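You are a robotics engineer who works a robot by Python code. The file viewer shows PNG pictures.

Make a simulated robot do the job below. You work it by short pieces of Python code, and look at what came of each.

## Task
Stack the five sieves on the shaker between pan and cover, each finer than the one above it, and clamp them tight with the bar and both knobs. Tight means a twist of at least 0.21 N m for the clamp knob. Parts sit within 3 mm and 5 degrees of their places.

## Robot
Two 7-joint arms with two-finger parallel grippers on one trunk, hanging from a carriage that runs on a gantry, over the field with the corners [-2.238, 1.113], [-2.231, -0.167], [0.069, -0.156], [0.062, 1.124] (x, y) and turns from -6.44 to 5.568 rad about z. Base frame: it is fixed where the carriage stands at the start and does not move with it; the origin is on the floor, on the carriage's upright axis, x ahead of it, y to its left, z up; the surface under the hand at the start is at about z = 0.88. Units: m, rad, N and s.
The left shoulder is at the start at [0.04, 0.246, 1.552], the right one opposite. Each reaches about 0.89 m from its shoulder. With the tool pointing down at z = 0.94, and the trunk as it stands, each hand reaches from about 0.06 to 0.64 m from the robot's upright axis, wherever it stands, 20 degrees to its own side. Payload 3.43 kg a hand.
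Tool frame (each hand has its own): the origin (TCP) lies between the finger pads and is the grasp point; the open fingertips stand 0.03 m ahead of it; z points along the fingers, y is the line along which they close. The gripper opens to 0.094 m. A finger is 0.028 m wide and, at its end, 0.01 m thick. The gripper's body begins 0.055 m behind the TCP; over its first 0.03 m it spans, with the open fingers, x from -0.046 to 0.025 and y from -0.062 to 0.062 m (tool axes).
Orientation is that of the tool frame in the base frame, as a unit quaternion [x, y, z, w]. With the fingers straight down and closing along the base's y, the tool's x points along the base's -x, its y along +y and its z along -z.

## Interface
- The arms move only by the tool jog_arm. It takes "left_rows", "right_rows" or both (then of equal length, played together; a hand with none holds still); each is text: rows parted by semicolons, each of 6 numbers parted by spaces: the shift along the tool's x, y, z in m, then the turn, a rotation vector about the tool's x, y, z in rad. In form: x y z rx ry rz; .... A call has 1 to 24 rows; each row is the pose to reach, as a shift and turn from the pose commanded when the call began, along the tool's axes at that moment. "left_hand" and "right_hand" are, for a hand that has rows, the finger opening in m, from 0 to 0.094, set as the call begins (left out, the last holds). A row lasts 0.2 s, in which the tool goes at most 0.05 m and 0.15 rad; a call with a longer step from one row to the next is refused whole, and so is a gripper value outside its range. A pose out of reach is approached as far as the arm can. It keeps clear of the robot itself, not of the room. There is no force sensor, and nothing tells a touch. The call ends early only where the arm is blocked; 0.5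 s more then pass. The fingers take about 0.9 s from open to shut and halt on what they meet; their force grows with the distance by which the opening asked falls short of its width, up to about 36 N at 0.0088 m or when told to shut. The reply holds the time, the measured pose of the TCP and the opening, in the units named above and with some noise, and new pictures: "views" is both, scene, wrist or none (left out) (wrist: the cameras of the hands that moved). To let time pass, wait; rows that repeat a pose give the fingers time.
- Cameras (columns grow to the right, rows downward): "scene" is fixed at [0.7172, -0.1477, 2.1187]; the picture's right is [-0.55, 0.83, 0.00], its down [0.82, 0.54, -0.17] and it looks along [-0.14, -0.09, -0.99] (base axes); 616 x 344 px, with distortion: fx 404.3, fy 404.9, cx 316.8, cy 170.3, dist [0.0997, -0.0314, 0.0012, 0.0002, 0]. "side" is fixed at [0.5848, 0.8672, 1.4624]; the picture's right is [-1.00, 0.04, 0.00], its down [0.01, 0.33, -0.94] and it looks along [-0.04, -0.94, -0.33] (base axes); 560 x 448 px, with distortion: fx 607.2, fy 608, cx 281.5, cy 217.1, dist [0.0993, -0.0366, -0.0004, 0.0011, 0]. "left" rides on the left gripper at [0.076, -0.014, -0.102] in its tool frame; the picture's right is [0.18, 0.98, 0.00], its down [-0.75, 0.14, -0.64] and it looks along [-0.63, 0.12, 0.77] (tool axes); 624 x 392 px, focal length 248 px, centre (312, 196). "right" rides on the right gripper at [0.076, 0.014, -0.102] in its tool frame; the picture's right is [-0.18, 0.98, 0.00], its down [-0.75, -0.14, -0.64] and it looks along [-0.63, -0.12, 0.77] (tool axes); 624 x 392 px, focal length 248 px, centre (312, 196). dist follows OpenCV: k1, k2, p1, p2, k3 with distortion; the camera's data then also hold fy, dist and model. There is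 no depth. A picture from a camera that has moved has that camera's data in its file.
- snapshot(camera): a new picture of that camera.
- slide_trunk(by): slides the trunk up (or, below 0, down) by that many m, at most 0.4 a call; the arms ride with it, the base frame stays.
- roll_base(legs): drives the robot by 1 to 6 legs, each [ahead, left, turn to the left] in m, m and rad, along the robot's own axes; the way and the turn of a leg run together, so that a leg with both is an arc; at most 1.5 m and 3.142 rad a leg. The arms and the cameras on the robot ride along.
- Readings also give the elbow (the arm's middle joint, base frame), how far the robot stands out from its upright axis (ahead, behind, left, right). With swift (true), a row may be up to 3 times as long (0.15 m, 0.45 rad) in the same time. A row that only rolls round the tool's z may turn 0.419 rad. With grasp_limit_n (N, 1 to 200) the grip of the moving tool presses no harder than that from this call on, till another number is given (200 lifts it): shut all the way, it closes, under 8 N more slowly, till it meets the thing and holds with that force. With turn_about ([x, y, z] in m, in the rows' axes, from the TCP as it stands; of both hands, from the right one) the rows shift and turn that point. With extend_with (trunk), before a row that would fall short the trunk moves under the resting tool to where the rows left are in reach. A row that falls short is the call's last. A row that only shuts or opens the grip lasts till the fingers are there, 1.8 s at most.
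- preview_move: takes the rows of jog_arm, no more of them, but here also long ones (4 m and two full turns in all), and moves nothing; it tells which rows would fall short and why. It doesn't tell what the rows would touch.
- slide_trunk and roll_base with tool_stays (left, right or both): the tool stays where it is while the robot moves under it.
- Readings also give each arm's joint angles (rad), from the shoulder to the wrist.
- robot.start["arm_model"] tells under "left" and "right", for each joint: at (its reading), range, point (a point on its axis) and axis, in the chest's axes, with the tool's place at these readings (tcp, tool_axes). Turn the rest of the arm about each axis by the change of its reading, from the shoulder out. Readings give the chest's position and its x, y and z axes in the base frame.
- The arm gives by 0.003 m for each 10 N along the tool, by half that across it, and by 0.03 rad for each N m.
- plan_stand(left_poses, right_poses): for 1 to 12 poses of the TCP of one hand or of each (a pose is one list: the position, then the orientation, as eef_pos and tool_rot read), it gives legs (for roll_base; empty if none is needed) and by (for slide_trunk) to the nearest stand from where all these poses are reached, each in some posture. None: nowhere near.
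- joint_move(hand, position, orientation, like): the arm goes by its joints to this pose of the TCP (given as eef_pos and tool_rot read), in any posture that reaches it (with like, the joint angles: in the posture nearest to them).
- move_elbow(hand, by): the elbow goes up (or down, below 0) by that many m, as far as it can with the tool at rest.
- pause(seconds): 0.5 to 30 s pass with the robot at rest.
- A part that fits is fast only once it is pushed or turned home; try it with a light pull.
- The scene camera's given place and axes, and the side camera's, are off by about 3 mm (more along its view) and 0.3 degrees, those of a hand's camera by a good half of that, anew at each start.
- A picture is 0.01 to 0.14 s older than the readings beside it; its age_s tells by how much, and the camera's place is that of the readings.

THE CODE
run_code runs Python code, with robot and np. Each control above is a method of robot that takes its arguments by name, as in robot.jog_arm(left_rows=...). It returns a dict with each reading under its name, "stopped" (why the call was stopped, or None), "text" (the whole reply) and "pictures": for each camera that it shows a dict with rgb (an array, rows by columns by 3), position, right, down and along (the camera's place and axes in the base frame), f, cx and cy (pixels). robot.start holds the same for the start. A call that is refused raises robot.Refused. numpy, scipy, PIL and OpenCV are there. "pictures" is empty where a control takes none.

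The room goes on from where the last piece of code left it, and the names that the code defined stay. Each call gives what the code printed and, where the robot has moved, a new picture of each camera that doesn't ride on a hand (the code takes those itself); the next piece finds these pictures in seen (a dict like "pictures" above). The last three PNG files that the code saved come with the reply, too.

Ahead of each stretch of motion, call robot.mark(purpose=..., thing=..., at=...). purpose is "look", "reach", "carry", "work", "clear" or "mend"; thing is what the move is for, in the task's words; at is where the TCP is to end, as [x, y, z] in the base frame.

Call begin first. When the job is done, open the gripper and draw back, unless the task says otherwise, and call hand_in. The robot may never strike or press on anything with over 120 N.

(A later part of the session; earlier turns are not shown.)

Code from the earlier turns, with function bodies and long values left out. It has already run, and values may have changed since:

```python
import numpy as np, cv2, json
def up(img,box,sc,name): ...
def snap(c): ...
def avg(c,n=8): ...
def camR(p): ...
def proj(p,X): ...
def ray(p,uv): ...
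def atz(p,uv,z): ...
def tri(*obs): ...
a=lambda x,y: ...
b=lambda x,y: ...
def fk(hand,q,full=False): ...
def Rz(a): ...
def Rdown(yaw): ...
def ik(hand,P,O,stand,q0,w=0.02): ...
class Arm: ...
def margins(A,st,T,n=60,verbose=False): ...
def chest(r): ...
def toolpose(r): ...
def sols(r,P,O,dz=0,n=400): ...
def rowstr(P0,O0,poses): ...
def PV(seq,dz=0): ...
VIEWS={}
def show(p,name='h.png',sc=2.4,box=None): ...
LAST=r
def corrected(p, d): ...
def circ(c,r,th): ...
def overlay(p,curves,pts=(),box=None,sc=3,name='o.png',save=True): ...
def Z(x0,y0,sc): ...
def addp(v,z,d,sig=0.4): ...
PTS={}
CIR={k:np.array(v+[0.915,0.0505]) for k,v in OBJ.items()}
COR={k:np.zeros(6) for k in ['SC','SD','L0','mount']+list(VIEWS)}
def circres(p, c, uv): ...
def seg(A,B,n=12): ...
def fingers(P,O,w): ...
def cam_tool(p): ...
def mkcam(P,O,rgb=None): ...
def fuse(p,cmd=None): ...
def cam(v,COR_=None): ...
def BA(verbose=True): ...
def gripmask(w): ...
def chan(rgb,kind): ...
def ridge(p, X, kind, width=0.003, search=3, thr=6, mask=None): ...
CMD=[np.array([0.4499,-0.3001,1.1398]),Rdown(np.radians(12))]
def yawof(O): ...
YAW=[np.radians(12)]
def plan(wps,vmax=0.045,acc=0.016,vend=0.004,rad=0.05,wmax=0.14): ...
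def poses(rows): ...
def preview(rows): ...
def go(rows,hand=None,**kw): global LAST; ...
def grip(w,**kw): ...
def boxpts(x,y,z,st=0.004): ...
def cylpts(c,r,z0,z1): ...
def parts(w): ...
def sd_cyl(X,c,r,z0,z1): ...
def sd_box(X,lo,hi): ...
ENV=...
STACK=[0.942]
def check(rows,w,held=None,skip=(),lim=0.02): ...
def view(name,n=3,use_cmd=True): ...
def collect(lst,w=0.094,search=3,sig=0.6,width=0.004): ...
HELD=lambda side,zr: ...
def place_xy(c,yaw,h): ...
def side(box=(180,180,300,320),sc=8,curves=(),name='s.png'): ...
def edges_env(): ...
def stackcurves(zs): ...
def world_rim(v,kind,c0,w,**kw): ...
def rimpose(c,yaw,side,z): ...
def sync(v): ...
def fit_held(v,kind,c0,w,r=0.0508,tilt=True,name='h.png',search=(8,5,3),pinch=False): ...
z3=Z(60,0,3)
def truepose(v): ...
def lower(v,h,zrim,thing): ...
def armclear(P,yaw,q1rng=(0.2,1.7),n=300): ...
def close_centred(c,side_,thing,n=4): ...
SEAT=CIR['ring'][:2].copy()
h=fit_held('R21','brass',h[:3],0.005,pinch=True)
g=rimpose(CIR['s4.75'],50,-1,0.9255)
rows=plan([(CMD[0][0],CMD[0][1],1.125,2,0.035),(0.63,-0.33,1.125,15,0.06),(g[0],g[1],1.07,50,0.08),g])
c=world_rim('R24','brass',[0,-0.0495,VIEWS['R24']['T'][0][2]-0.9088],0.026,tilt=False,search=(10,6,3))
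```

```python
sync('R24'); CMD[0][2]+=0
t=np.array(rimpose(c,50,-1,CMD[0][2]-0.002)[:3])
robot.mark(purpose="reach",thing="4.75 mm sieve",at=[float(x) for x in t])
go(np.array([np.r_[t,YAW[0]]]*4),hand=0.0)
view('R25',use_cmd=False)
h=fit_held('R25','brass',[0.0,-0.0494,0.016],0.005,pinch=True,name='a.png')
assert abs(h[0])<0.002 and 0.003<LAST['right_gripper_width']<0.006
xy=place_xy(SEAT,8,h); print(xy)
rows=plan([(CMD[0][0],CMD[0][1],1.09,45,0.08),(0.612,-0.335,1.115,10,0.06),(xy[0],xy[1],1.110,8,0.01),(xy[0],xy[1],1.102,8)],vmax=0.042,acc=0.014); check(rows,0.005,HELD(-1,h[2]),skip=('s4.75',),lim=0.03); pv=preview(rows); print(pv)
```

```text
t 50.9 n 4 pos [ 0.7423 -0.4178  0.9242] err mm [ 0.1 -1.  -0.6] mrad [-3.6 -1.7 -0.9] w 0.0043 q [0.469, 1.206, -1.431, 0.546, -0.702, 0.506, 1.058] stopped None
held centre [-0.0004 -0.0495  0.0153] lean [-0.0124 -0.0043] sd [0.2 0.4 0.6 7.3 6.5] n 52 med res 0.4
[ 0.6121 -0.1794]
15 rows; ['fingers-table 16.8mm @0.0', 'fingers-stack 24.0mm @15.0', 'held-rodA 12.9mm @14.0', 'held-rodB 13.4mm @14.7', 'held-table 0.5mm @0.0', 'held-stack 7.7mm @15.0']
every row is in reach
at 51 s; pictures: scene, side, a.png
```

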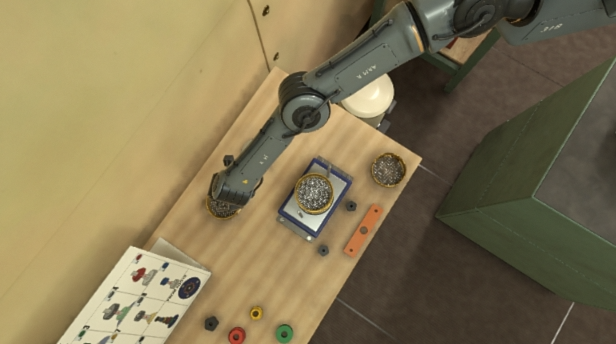

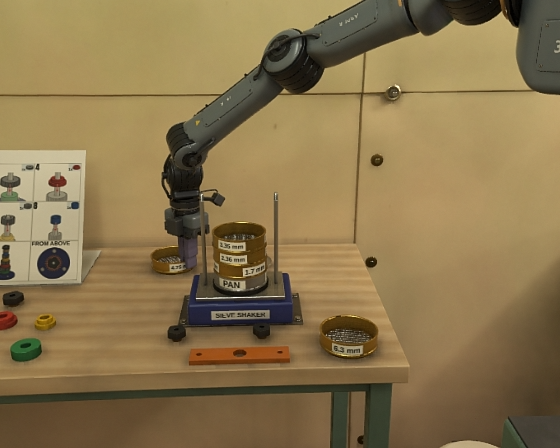

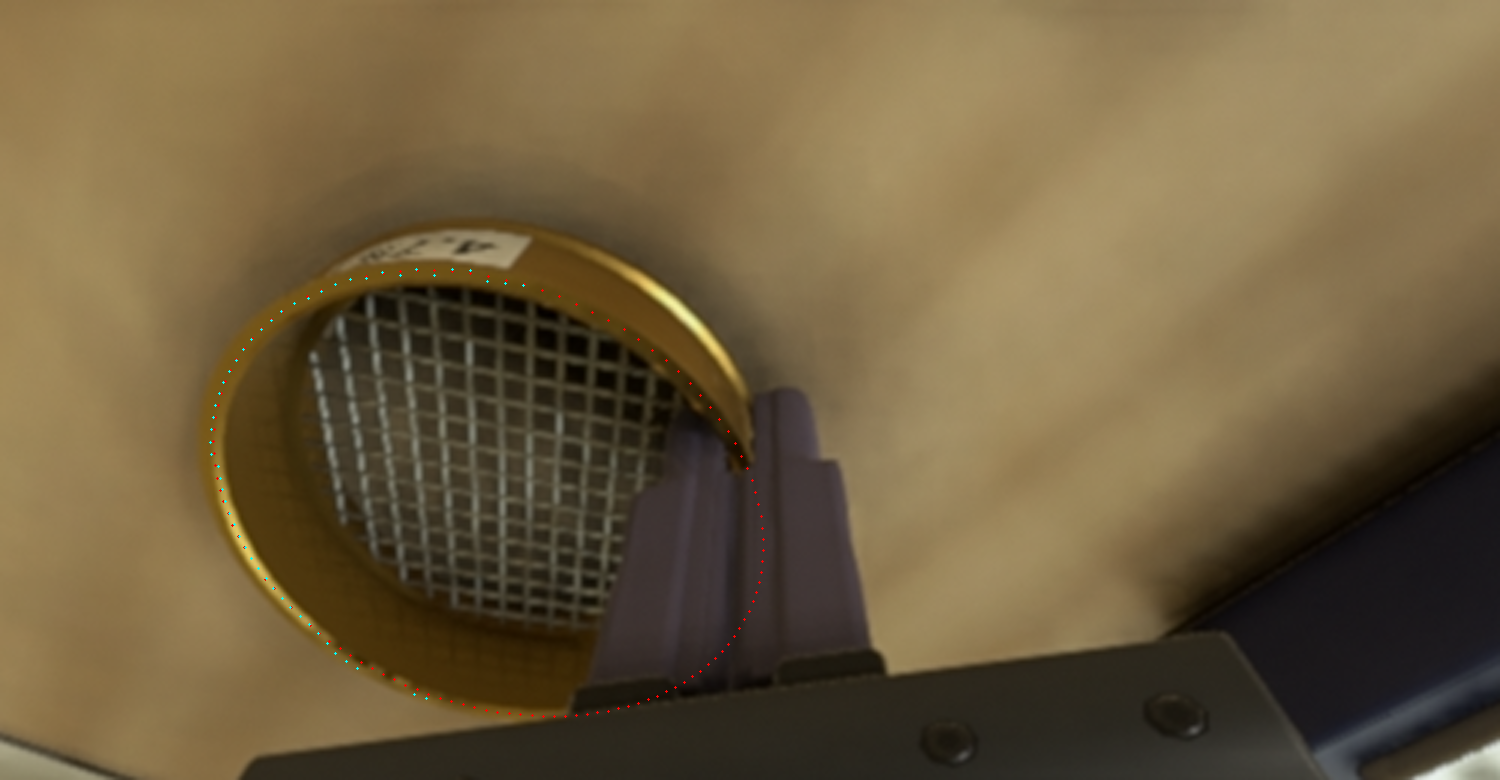

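```python
robot.mark(purpose="carry",thing="4.75 mm sieve",at=[float(xy[0]),float(xy[1]),1.088])
go(rows); del ENV['s4.75']
view('R26',use_cmd=False); print(VIEWS['R26']['T'][0])
c=world_rim('R26','brass',h[:3],0.005,pinch=True)
S=side(box=(195,185,290,300),sc=9,curves=stackcurves([1.0475]))
```

```text
t 54.3 n 15 pos [ 0.6132 -0.1796  1.1   ] err mm [ 1.1 -0.2 -2. ] mrad [1.9 2.1 6.6] w 0.0042 q [0.674, 1.702, -1.157, 1.986, -1.087, -0.091, 2.52] stopped None
[ 0.6129 -0.1796  1.1006]
held centre [-0.001  -0.0496  0.0159] lean [-0.0053  0.0063] sd [0.2 0.4 0.6 5.8 4.9] n 47 med res 0.13
rim in base [ 0.621  -0.2285  1.0846] off seat mm [ 1.6 -0.1]
at 54 s; pictures: scene, side, h.png, s.png
```

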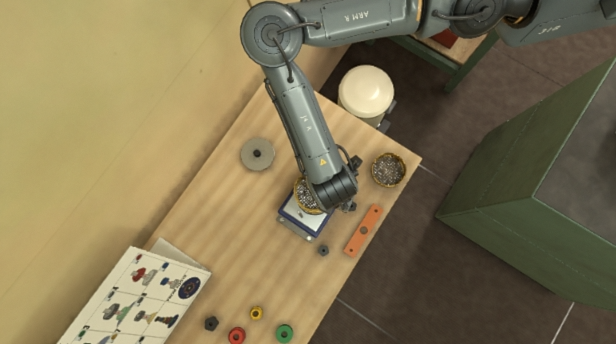

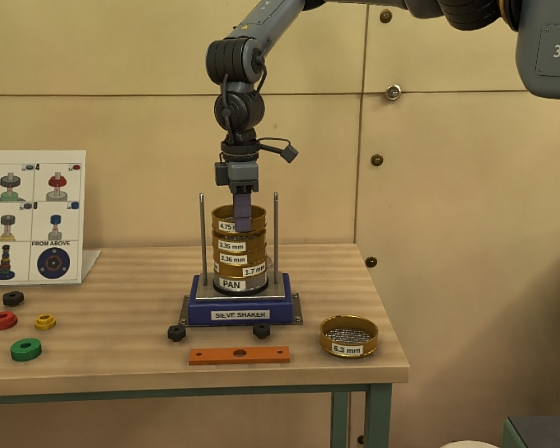

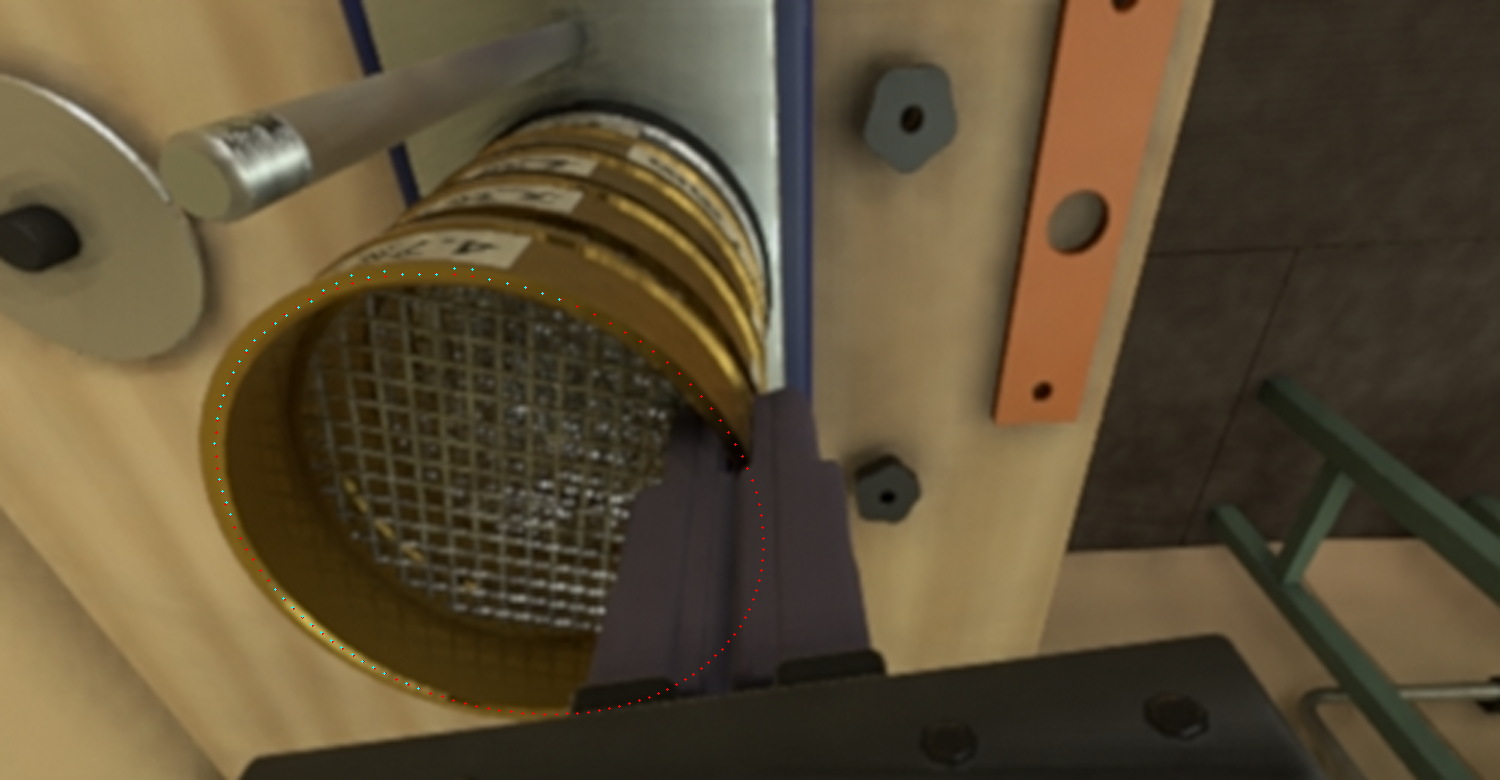

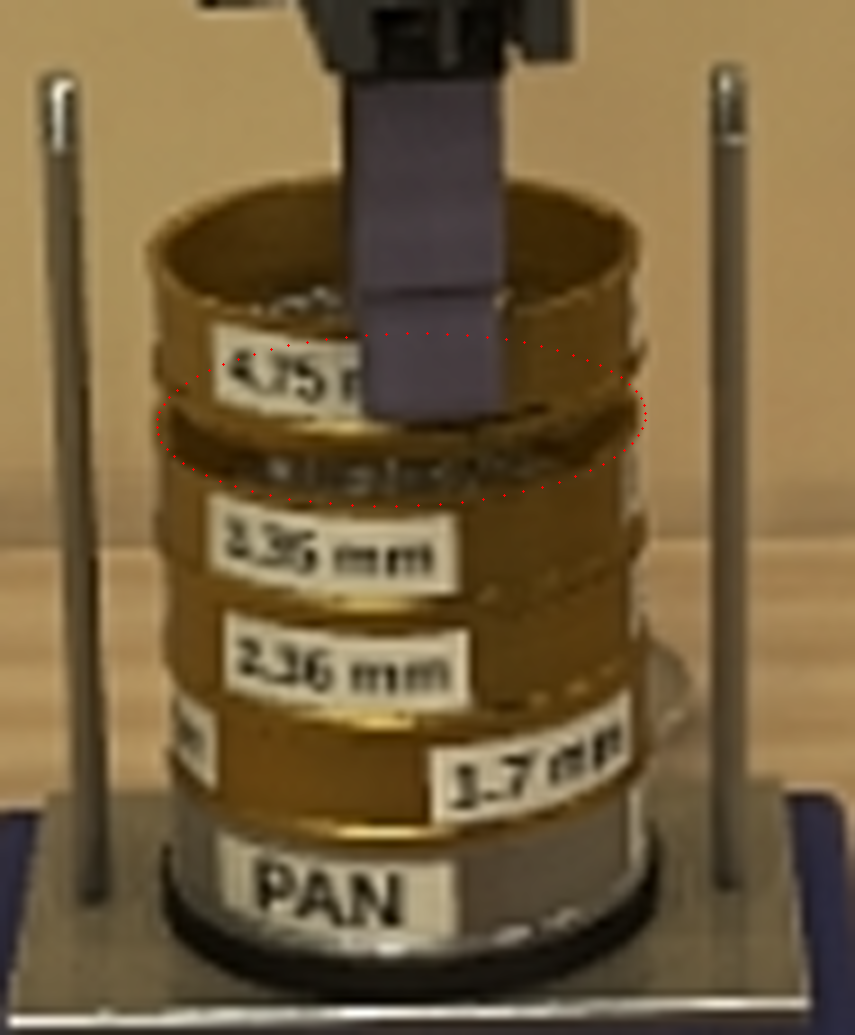

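```python
addp('R26',z3,dict(knob1=(912,119),knob2=(888,497),barC=(1078,222,.8),barH2=(1043,391),coverknob=(23,241,1),rodA_top=(193,176,1.0)),0.5)
BA(verbose=False); print((COR['R26']*1000).round(1),(COR['mount']*1000).round(1)); SEAT=CIR['ring'][:2].copy(); print(SEAT,PTS['rodA_top'],PTS['rodB_top'],PTS['coverknob'])
h=fit_held('R26','brass',h[:3],0.005,pinch=True)
def lower(v,h,zrim,thing,extra=0.0004):
    P,O=truepose(v); c=P+O@h[:3]; d=np.r_[SEAT-c[:2],zrim-c[2]]; n=np.linalg.norm(d[:2]); d[:2]*=1+min(extra/n,0.6); print('move mm',(d*1000).round(1))
    f=[0.15,0.45,0.75,0.93,1.0]
    rows=np.array([[CMD[0][0]+d[0],CMD[0][1]+d[1],CMD[0][2]+d[2]*t,YAW[0]] for t in f])
    robot.mark(purpose="carry",thing=thing,at=[float(x) for x in P+d]); go(rows)
lower('R26',h,1.072,'4.75 mm sieve')
view('R27',use_cmd=False); print(VIEWS['R27']['T'][0])
c=world_rim('R27','brass',h[:3],0.005,pinch=True)
S=side(box=(195,185,290,300),sc=9,curves=stackcurves([1.0735]))
```

```text
[-0.1 -0.1 -0.  -0.6  0.1 -0.3] [ 1.3  0.7  1.3 -1.5 -1.2  0.7]
[ 0.6195 -0.2284] [ 0.5494 -0.2285  1.1238] [ 0.6895 -0.2281  1.1237] [ 0.6042 -0.4544  0.9055]
held centre [-0.001  -0.0496  0.0159] lean [-0.0048  0.0062] sd [0.1 0.4 0.6 5.8 4.9] n 47 med res 0.13
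move mm [ -1.8   0.3 -12.6]
t 55.7 n 5 pos [ 0.6118 -0.1804  1.0889] err mm [ 1.4 -1.3 -0.5] mrad [0.  0.  6.6] w 0.0042 q [0.658, 1.686, -1.173, 1.972, -1.061, -0.106, 2.513] stopped None
[ 0.611  -0.1809  1.0889]
held centre [-0.001  -0.0496  0.016 ] lean [-0.0037  0.0058] sd [0.2 0.4 0.6 6.  5.2] n 43 med res 0.15
rim in base [ 0.6191 -0.2298  1.0729] off seat mm [-0.4 -1.4]
at 56 s; pictures: scene, side, h.png, s.png
```

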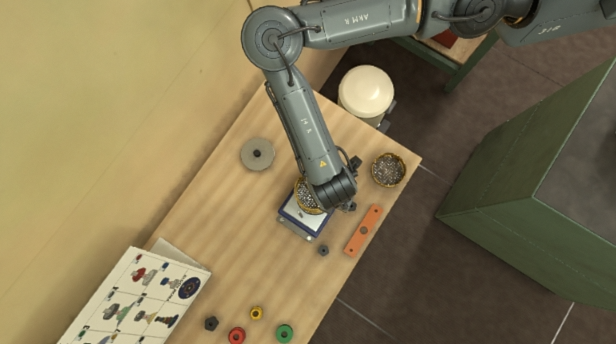

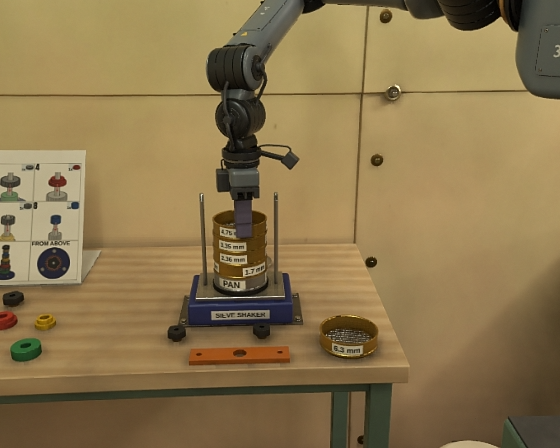

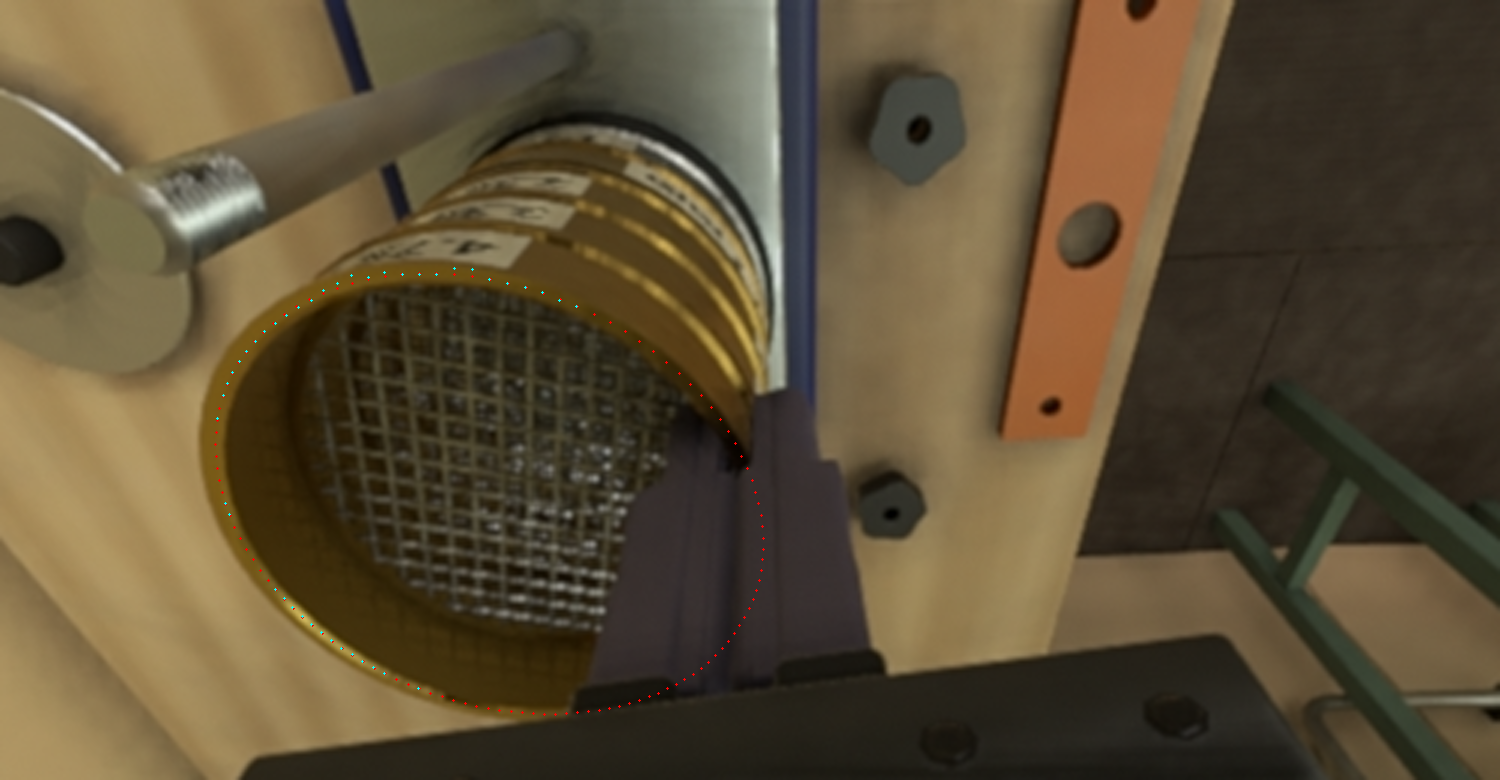

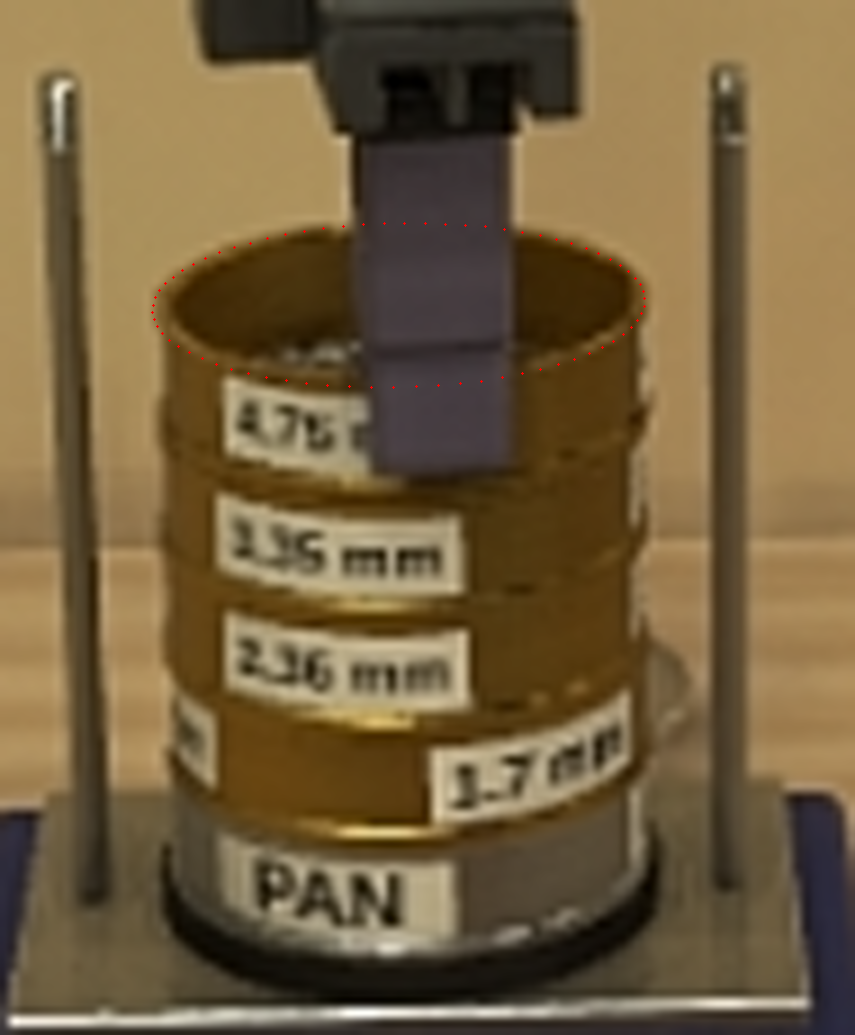

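```python
robot.mark(purpose="clear",thing="4.75 mm sieve",at=[float(x) for x in CMD[0]])
grip(0.026)
view('R28',use_cmd=False); print(VIEWS['R28']['T'][0])
c=world_rim('R28','brass',h[:3],0.026,tilt=True,name='a.png')
STACK[0]=1.073; sync('R28')
g=rimpose(CIR['s6.3'],55,1,0.925); print(g)
rows=plan([(CMD[0][0],CMD[0][1],1.145,10,0.03),(0.53,-0.12,1.12,35,0.05),(g[0],g[1],1.02,55,0.06),g]); check(rows,0.026,lim=0.03); print(preview(rows)); print(rows[:6])
xy=place_xy(SEAT,5,[0,0.0494])
back=[(g[0],g[1],1.03,52),(0.55,-0.14,1.12,30),(0.62,-0.16,1.14,8),(xy[0],xy[1],1.13,5),(xy[0],xy[1],1.115,5)]
print(robot.preview_move(right_rows=rowstr(*CMD,poses(rows)+[(np.array(p[:3]),Rdown(np.radians(p[3]))) for p in back]))['text'])
```

```text
t 56.5 n 1 pos [ 0.6117 -0.1801  1.0888] err mm [ 1.3 -1.  -0.6] mrad [0.  0.  0.4] w 0.0265 q [0.656, 1.684, -1.173, 1.972, -1.061, -0.108, 2.519] stopped None
[ 0.6113 -0.1797  1.0893]
held centre [-0.0011 -0.0499  0.0164] lean [0.0003 0.0041] sd [0.1 0.2 0.4 5.8 4. ] n 51 med res 0.13
rim in base [ 0.6194 -0.229   1.0728] off seat mm [-0.1 -0.6]
(np.float64(0.4642762802790518), np.float64(-0.11735483008355761), 0.925, 55)
13 rows; ['fingers-table 17.0mm @13.0', 'fingers-s6.3 -15.0mm @13.0', 'fingers-stack -13.7mm @0.0']
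every row is in reach
[[ 0.6113 -0.1797  1.0995  0.146 ]
 [ 0.6107 -0.1792  1.1235  0.1644]
 [ 0.6015 -0.1725  1.1382  0.2248]
 [ 0.5829 -0.1588  1.1363  0.3271]
 [ 0.5581 -0.141   1.1279  0.4602]
 [ 0.533  -0.127   1.1127  0.5942]]
every row is in reach
at 57 s; pictures: scene, side, a.png
```

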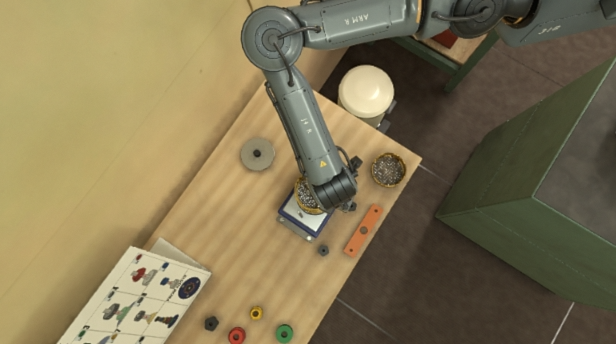

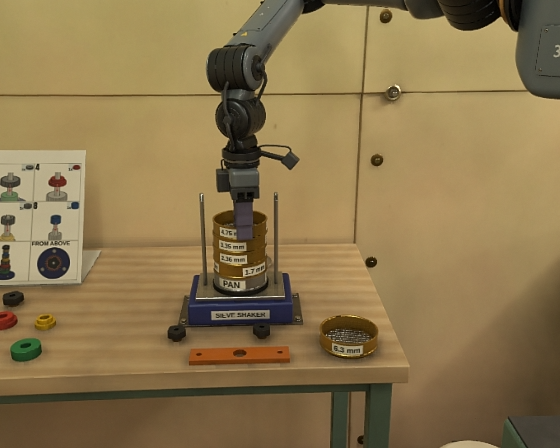

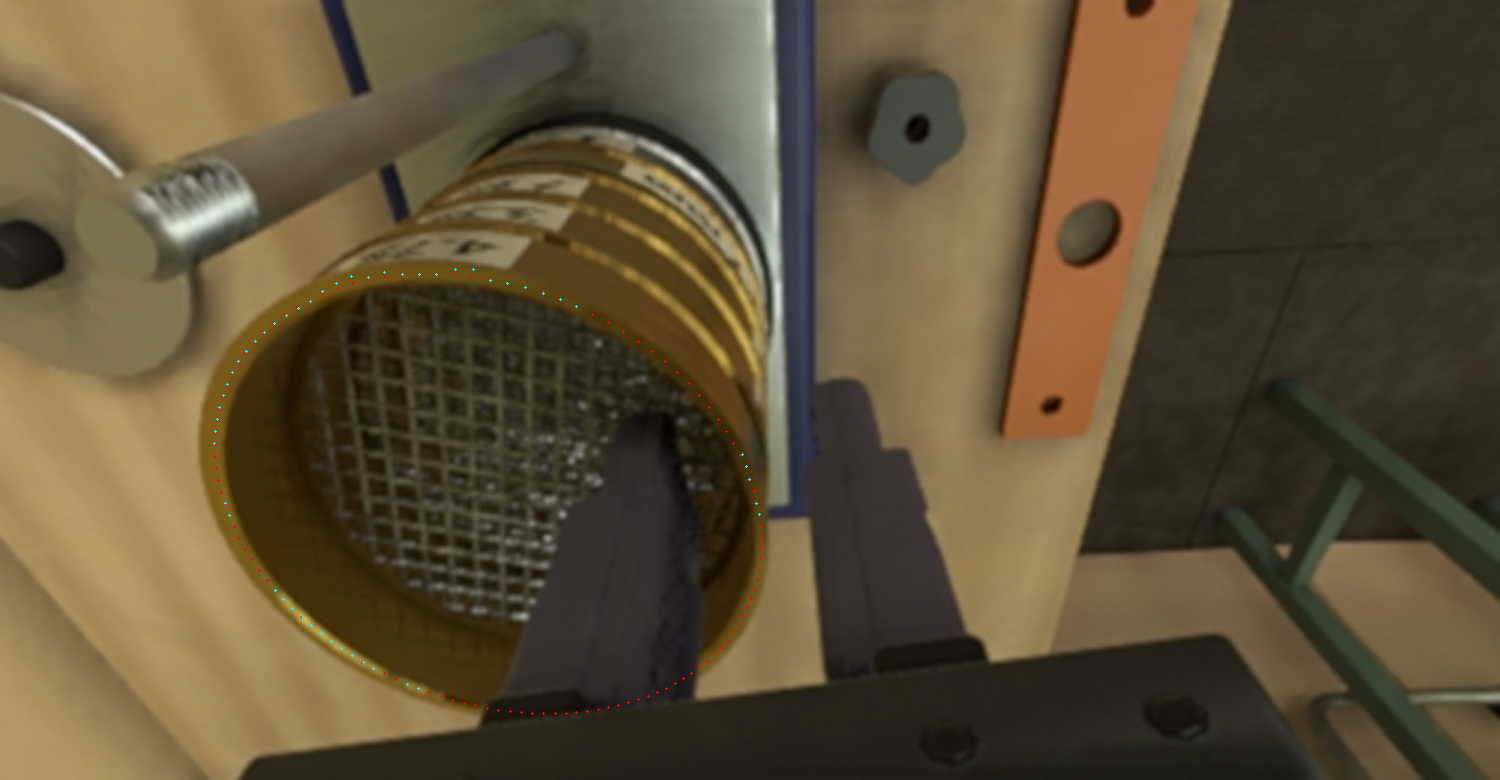

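```python
addp('R28',z3,dict(knob1=(918,128),barC=(1089,233,.8),barH2=(1051,405),rodA_top=(117,238,1.0)),0.5)
robot.mark(purpose="reach",thing="6.3 mm sieve",at=[float(x) for x in g[:3]])
go(rows)
view('R29',use_cmd=False); print(VIEWS['R29']['T'][0])
c=world_rim('R29','brass',[0,0.0495,VIEWS['R29']['T'][0][2]-0.9095],0.026,tilt=False,search=(10,6,3))
```

```text
t 59.5 n 13 pos [ 0.4652 -0.1177  0.9235] err mm [ 0.9 -0.3 -1.5] mrad [0.  0.  0.5] w 0.0265 q [0.421, 1.297, -1.363, 1.969, -0.754, -0.557, 1.812] stopped None
[ 0.4643 -0.1174  0.9241]
held centre [0.0003 0.0493 0.0146] lean [-0. -0.] sd [0.1 0.1 0.1 0.1 0.1] n 82 med res 0.27
rim in base [ 0.4237 -0.0893  0.9094] off seat mm [-195.8  139.1]
at 60 s; pictures: scene, side, h.png
```

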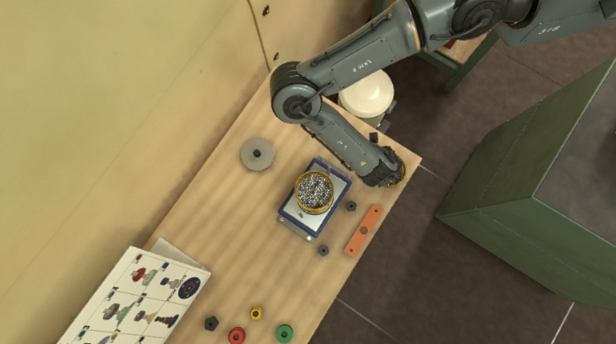

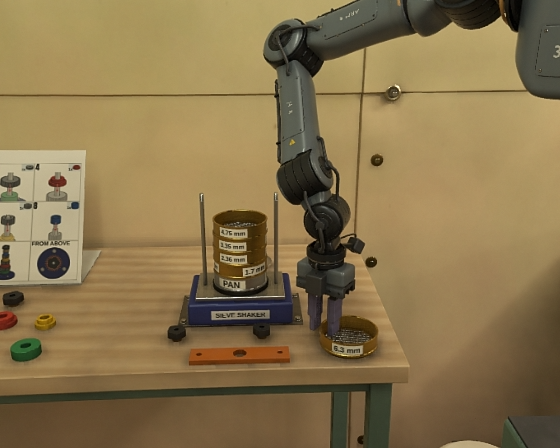

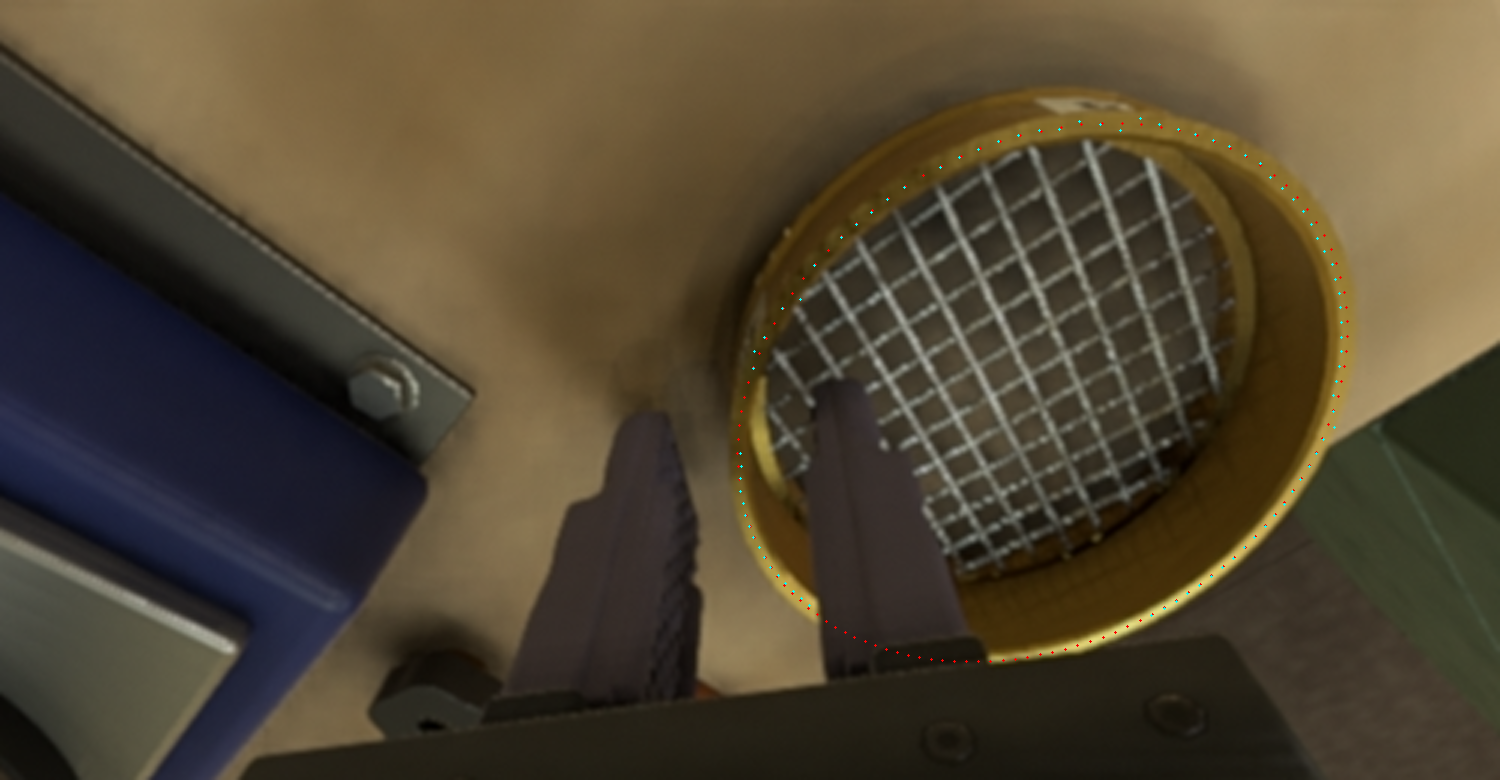

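```python
sync('R29')
robot.mark(purpose="reach",thing="6.3 mm sieve",at=[float(x) for x in CMD[0]])
grip(0.0)
view('R30',use_cmd=False)
h=fit_held('R30','brass',[0.0,0.0494,0.0146],0.005,pinch=True,name='a.png')
assert abs(h[0])<0.002 and 0.003<LAST['right_gripper_width']<0.006
xy=place_xy(SEAT,8,h); print(xy)
rows=plan([(CMD[0][0],CMD[0][1],1.05,52,0.07),(0.54,-0.125,1.135,32,0.04),(0.626,-0.14,1.142,11,0.05),(xy[0],xy[1],1.136,8,0.01),(xy[0],xy[1],1.128,8)],vmax=0.042,acc=0.014); check(rows,0.005,HELD(1,h[2]),skip=('s6.3',),lim=0.035); pv=preview(rows); print(pv)
```

```text
t 60.3 n 1 pos [ 0.4655 -0.1174  0.9235] err mm [ 1.2 -0.  -0.6] mrad [ 0.   0.  -1.3] w 0.0045 q [0.421, 1.295, -1.363, 1.967, -0.754, -0.555, 1.812] stopped None
held centre [-0.0004  0.0493  0.015 ] lean [ 0.0028 -0.0159] sd [0.1 0.2 0.5 7.1 4.3] n 66 med res 0.37
[ 0.626  -0.2773]
15 rows; ['fingers-table 16.1mm @0.0', 'fingers-stack 25.0mm @15.0', 'held-rodA 12.7mm @14.7', 'held-rodB 13.6mm @15.0', 'held-table 0.0mm @0.0', 'held-stack 9.0mm @15.0']
every row is in reach
at 60 s; pictures: scene, side, a.png
```

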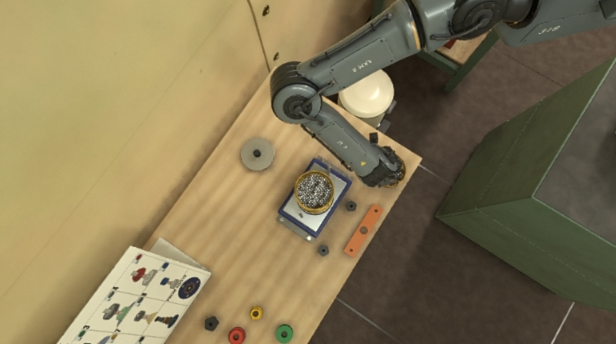

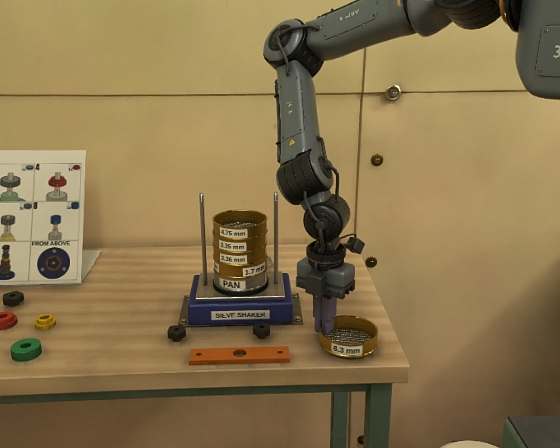

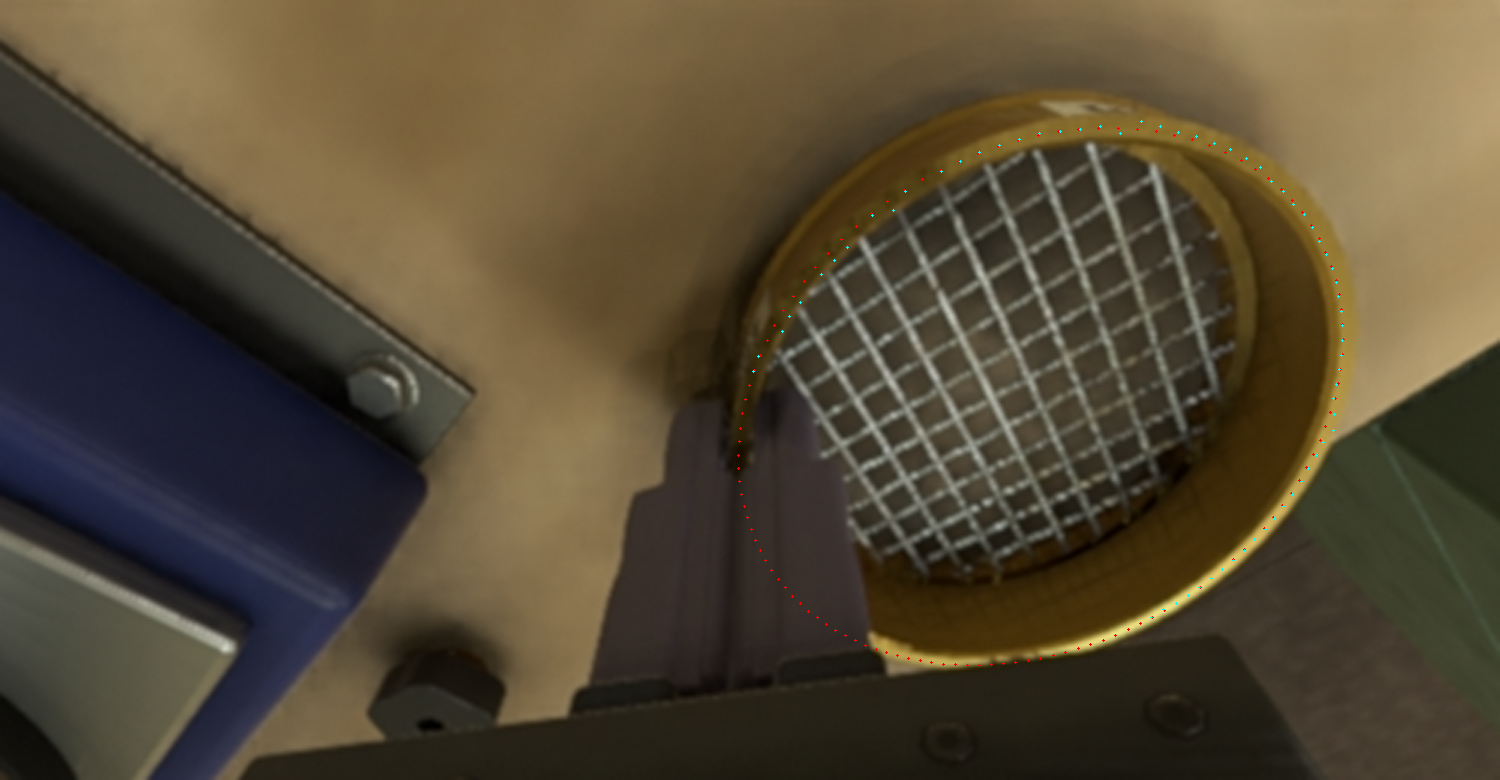

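```python
robot.mark(purpose="carry",thing="6.3 mm sieve",at=[float(xy[0]),float(xy[1]),1.114])
go(rows); del ENV['s6.3']
view('R31',use_cmd=False); print(VIEWS['R31']['T'][0])
c=world_rim('R31','brass',h[:3],0.005,pinch=True)
S=side(box=(195,175,290,300),sc=8,curves=stackcurves([1.073]))
```

```text
t 63.7 n 15 pos [ 0.6254 -0.2746  1.1299] err mm [-0.6  2.7  1.9] mrad [-2.3  3.9  6.6] w 0.0045 q [0.661, 1.934, -1.255, 1.948, -0.956, 0.073, 2.321] stopped None
[ 0.6245 -0.2751  1.1294]
held centre [0.     0.0495 0.0148] lean [0.0001 0.0017] sd [0.1 0.3 0.6 5.7 4.7] n 61 med res 0.07
rim in base [ 0.6173 -0.2261  1.1145] off seat mm [-2.3  2.3]
at 64 s; pictures: scene, side, h.png, s.png
```

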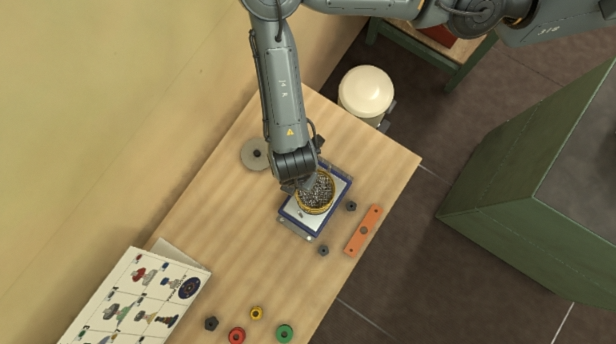

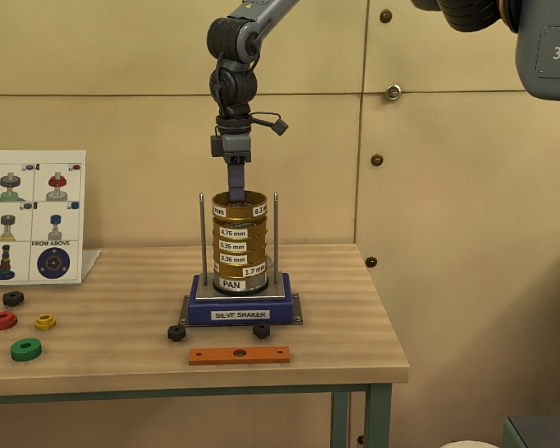

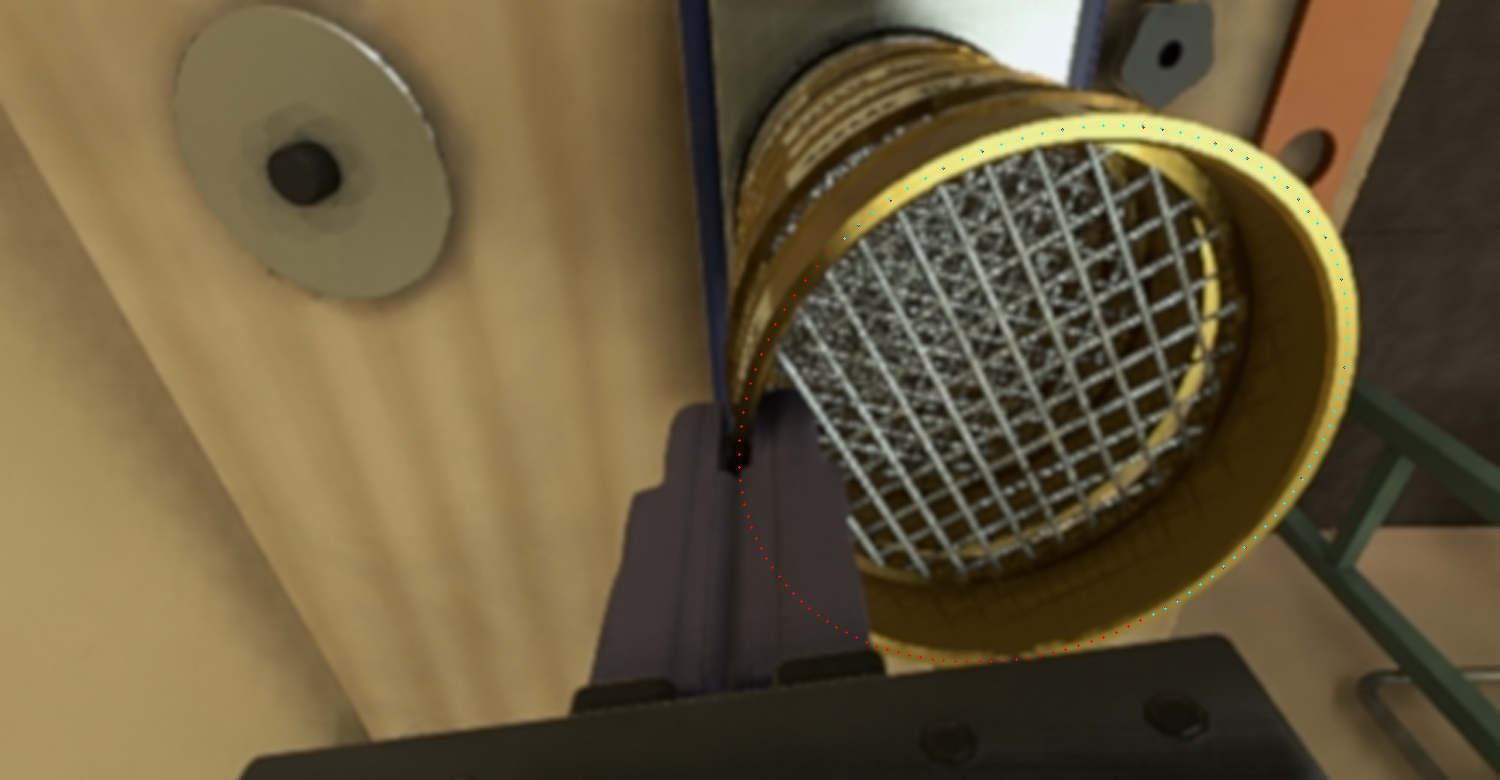

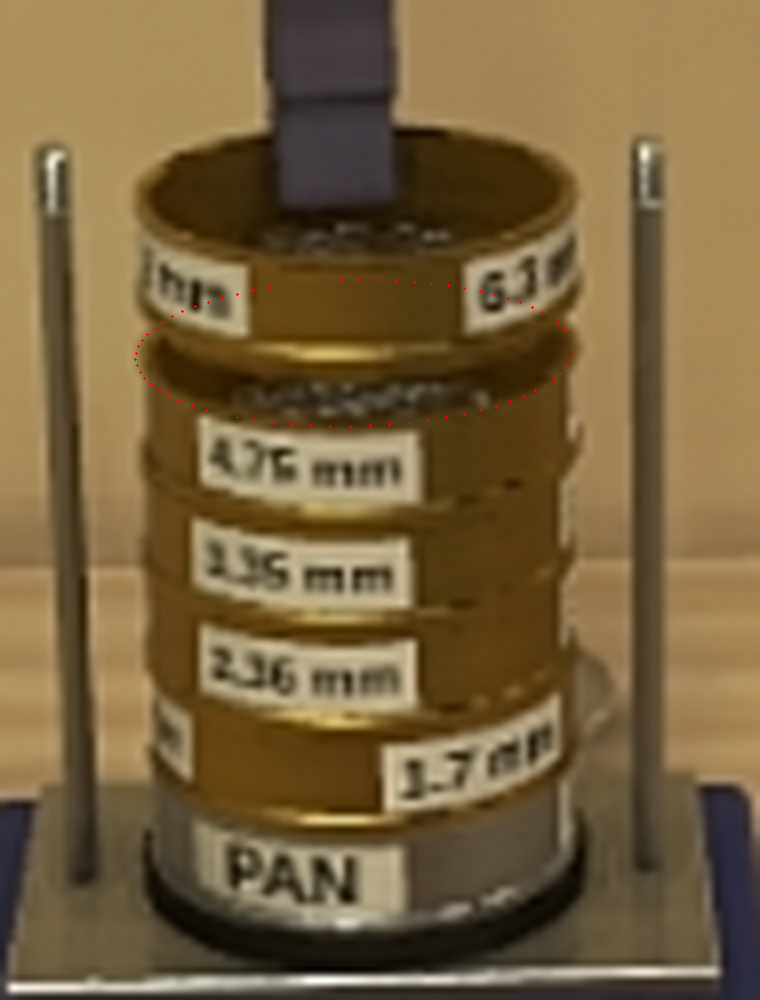

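```python
addp('R31',z3,dict(knob1=(1170,54),coverknob=(296,175,1)),0.5)
BA(verbose=False); print((COR['R31']*1000).round(1),(COR['mount']*1000).round(1)); SEAT=CIR['ring'][:2].copy(); print(SEAT,PTS['rodA_top'],PTS['rodB_top'],PTS['coverknob'])
h=fit_held('R31','brass',h[:3],0.005,pinch=True)
lower('R31',h,1.099,'6.3 mm sieve',extra=0.0002)
view('R32',use_cmd=False); print(VIEWS['R32']['T'][0])
c=world_rim('R32','brass',h[:3],0.005,pinch=True)
S=side(box=(195,175,290,300),sc=8,curves=stackcurves([1.099]))
```

```text
[ 0.5 -0.2  0.  -0.4 -0.8 -0.3] [ 1.3  0.7  1.3 -1.8 -1.4  0.7]
[ 0.6195 -0.2284] [ 0.5495 -0.2286  1.1239] [ 0.6894 -0.2281  1.1239] [ 0.6041 -0.4542  0.9056]
held centre [-0.      0.0495  0.0148] lean [0.0001 0.0013] sd [0.1 0.3 0.6 5.7 4.7] n 61 med res 0.07
move mm [  1.9  -2.3 -15.5]
t 64.9 n 5 pos [ 0.6261 -0.2786  1.1156] err mm [-1.8  1.   3.1] mrad [-0.1  2.   6.6] w 0.0045 q [0.649, 1.913, -1.285, 1.923, -0.918, 0.063, 2.309] stopped None
[ 0.6257 -0.2787  1.1152]
held centre [0.     0.0495 0.0145] lean [-0.0022  0.0001] sd [0.1 0.3 0.6 5.7 4.7] n 62 med res 0.08
rim in base [ 0.6186 -0.2298  1.1007] off seat mm [-1.  -1.4]
at 65 s; pictures: scene, side, h.png, s.png
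```

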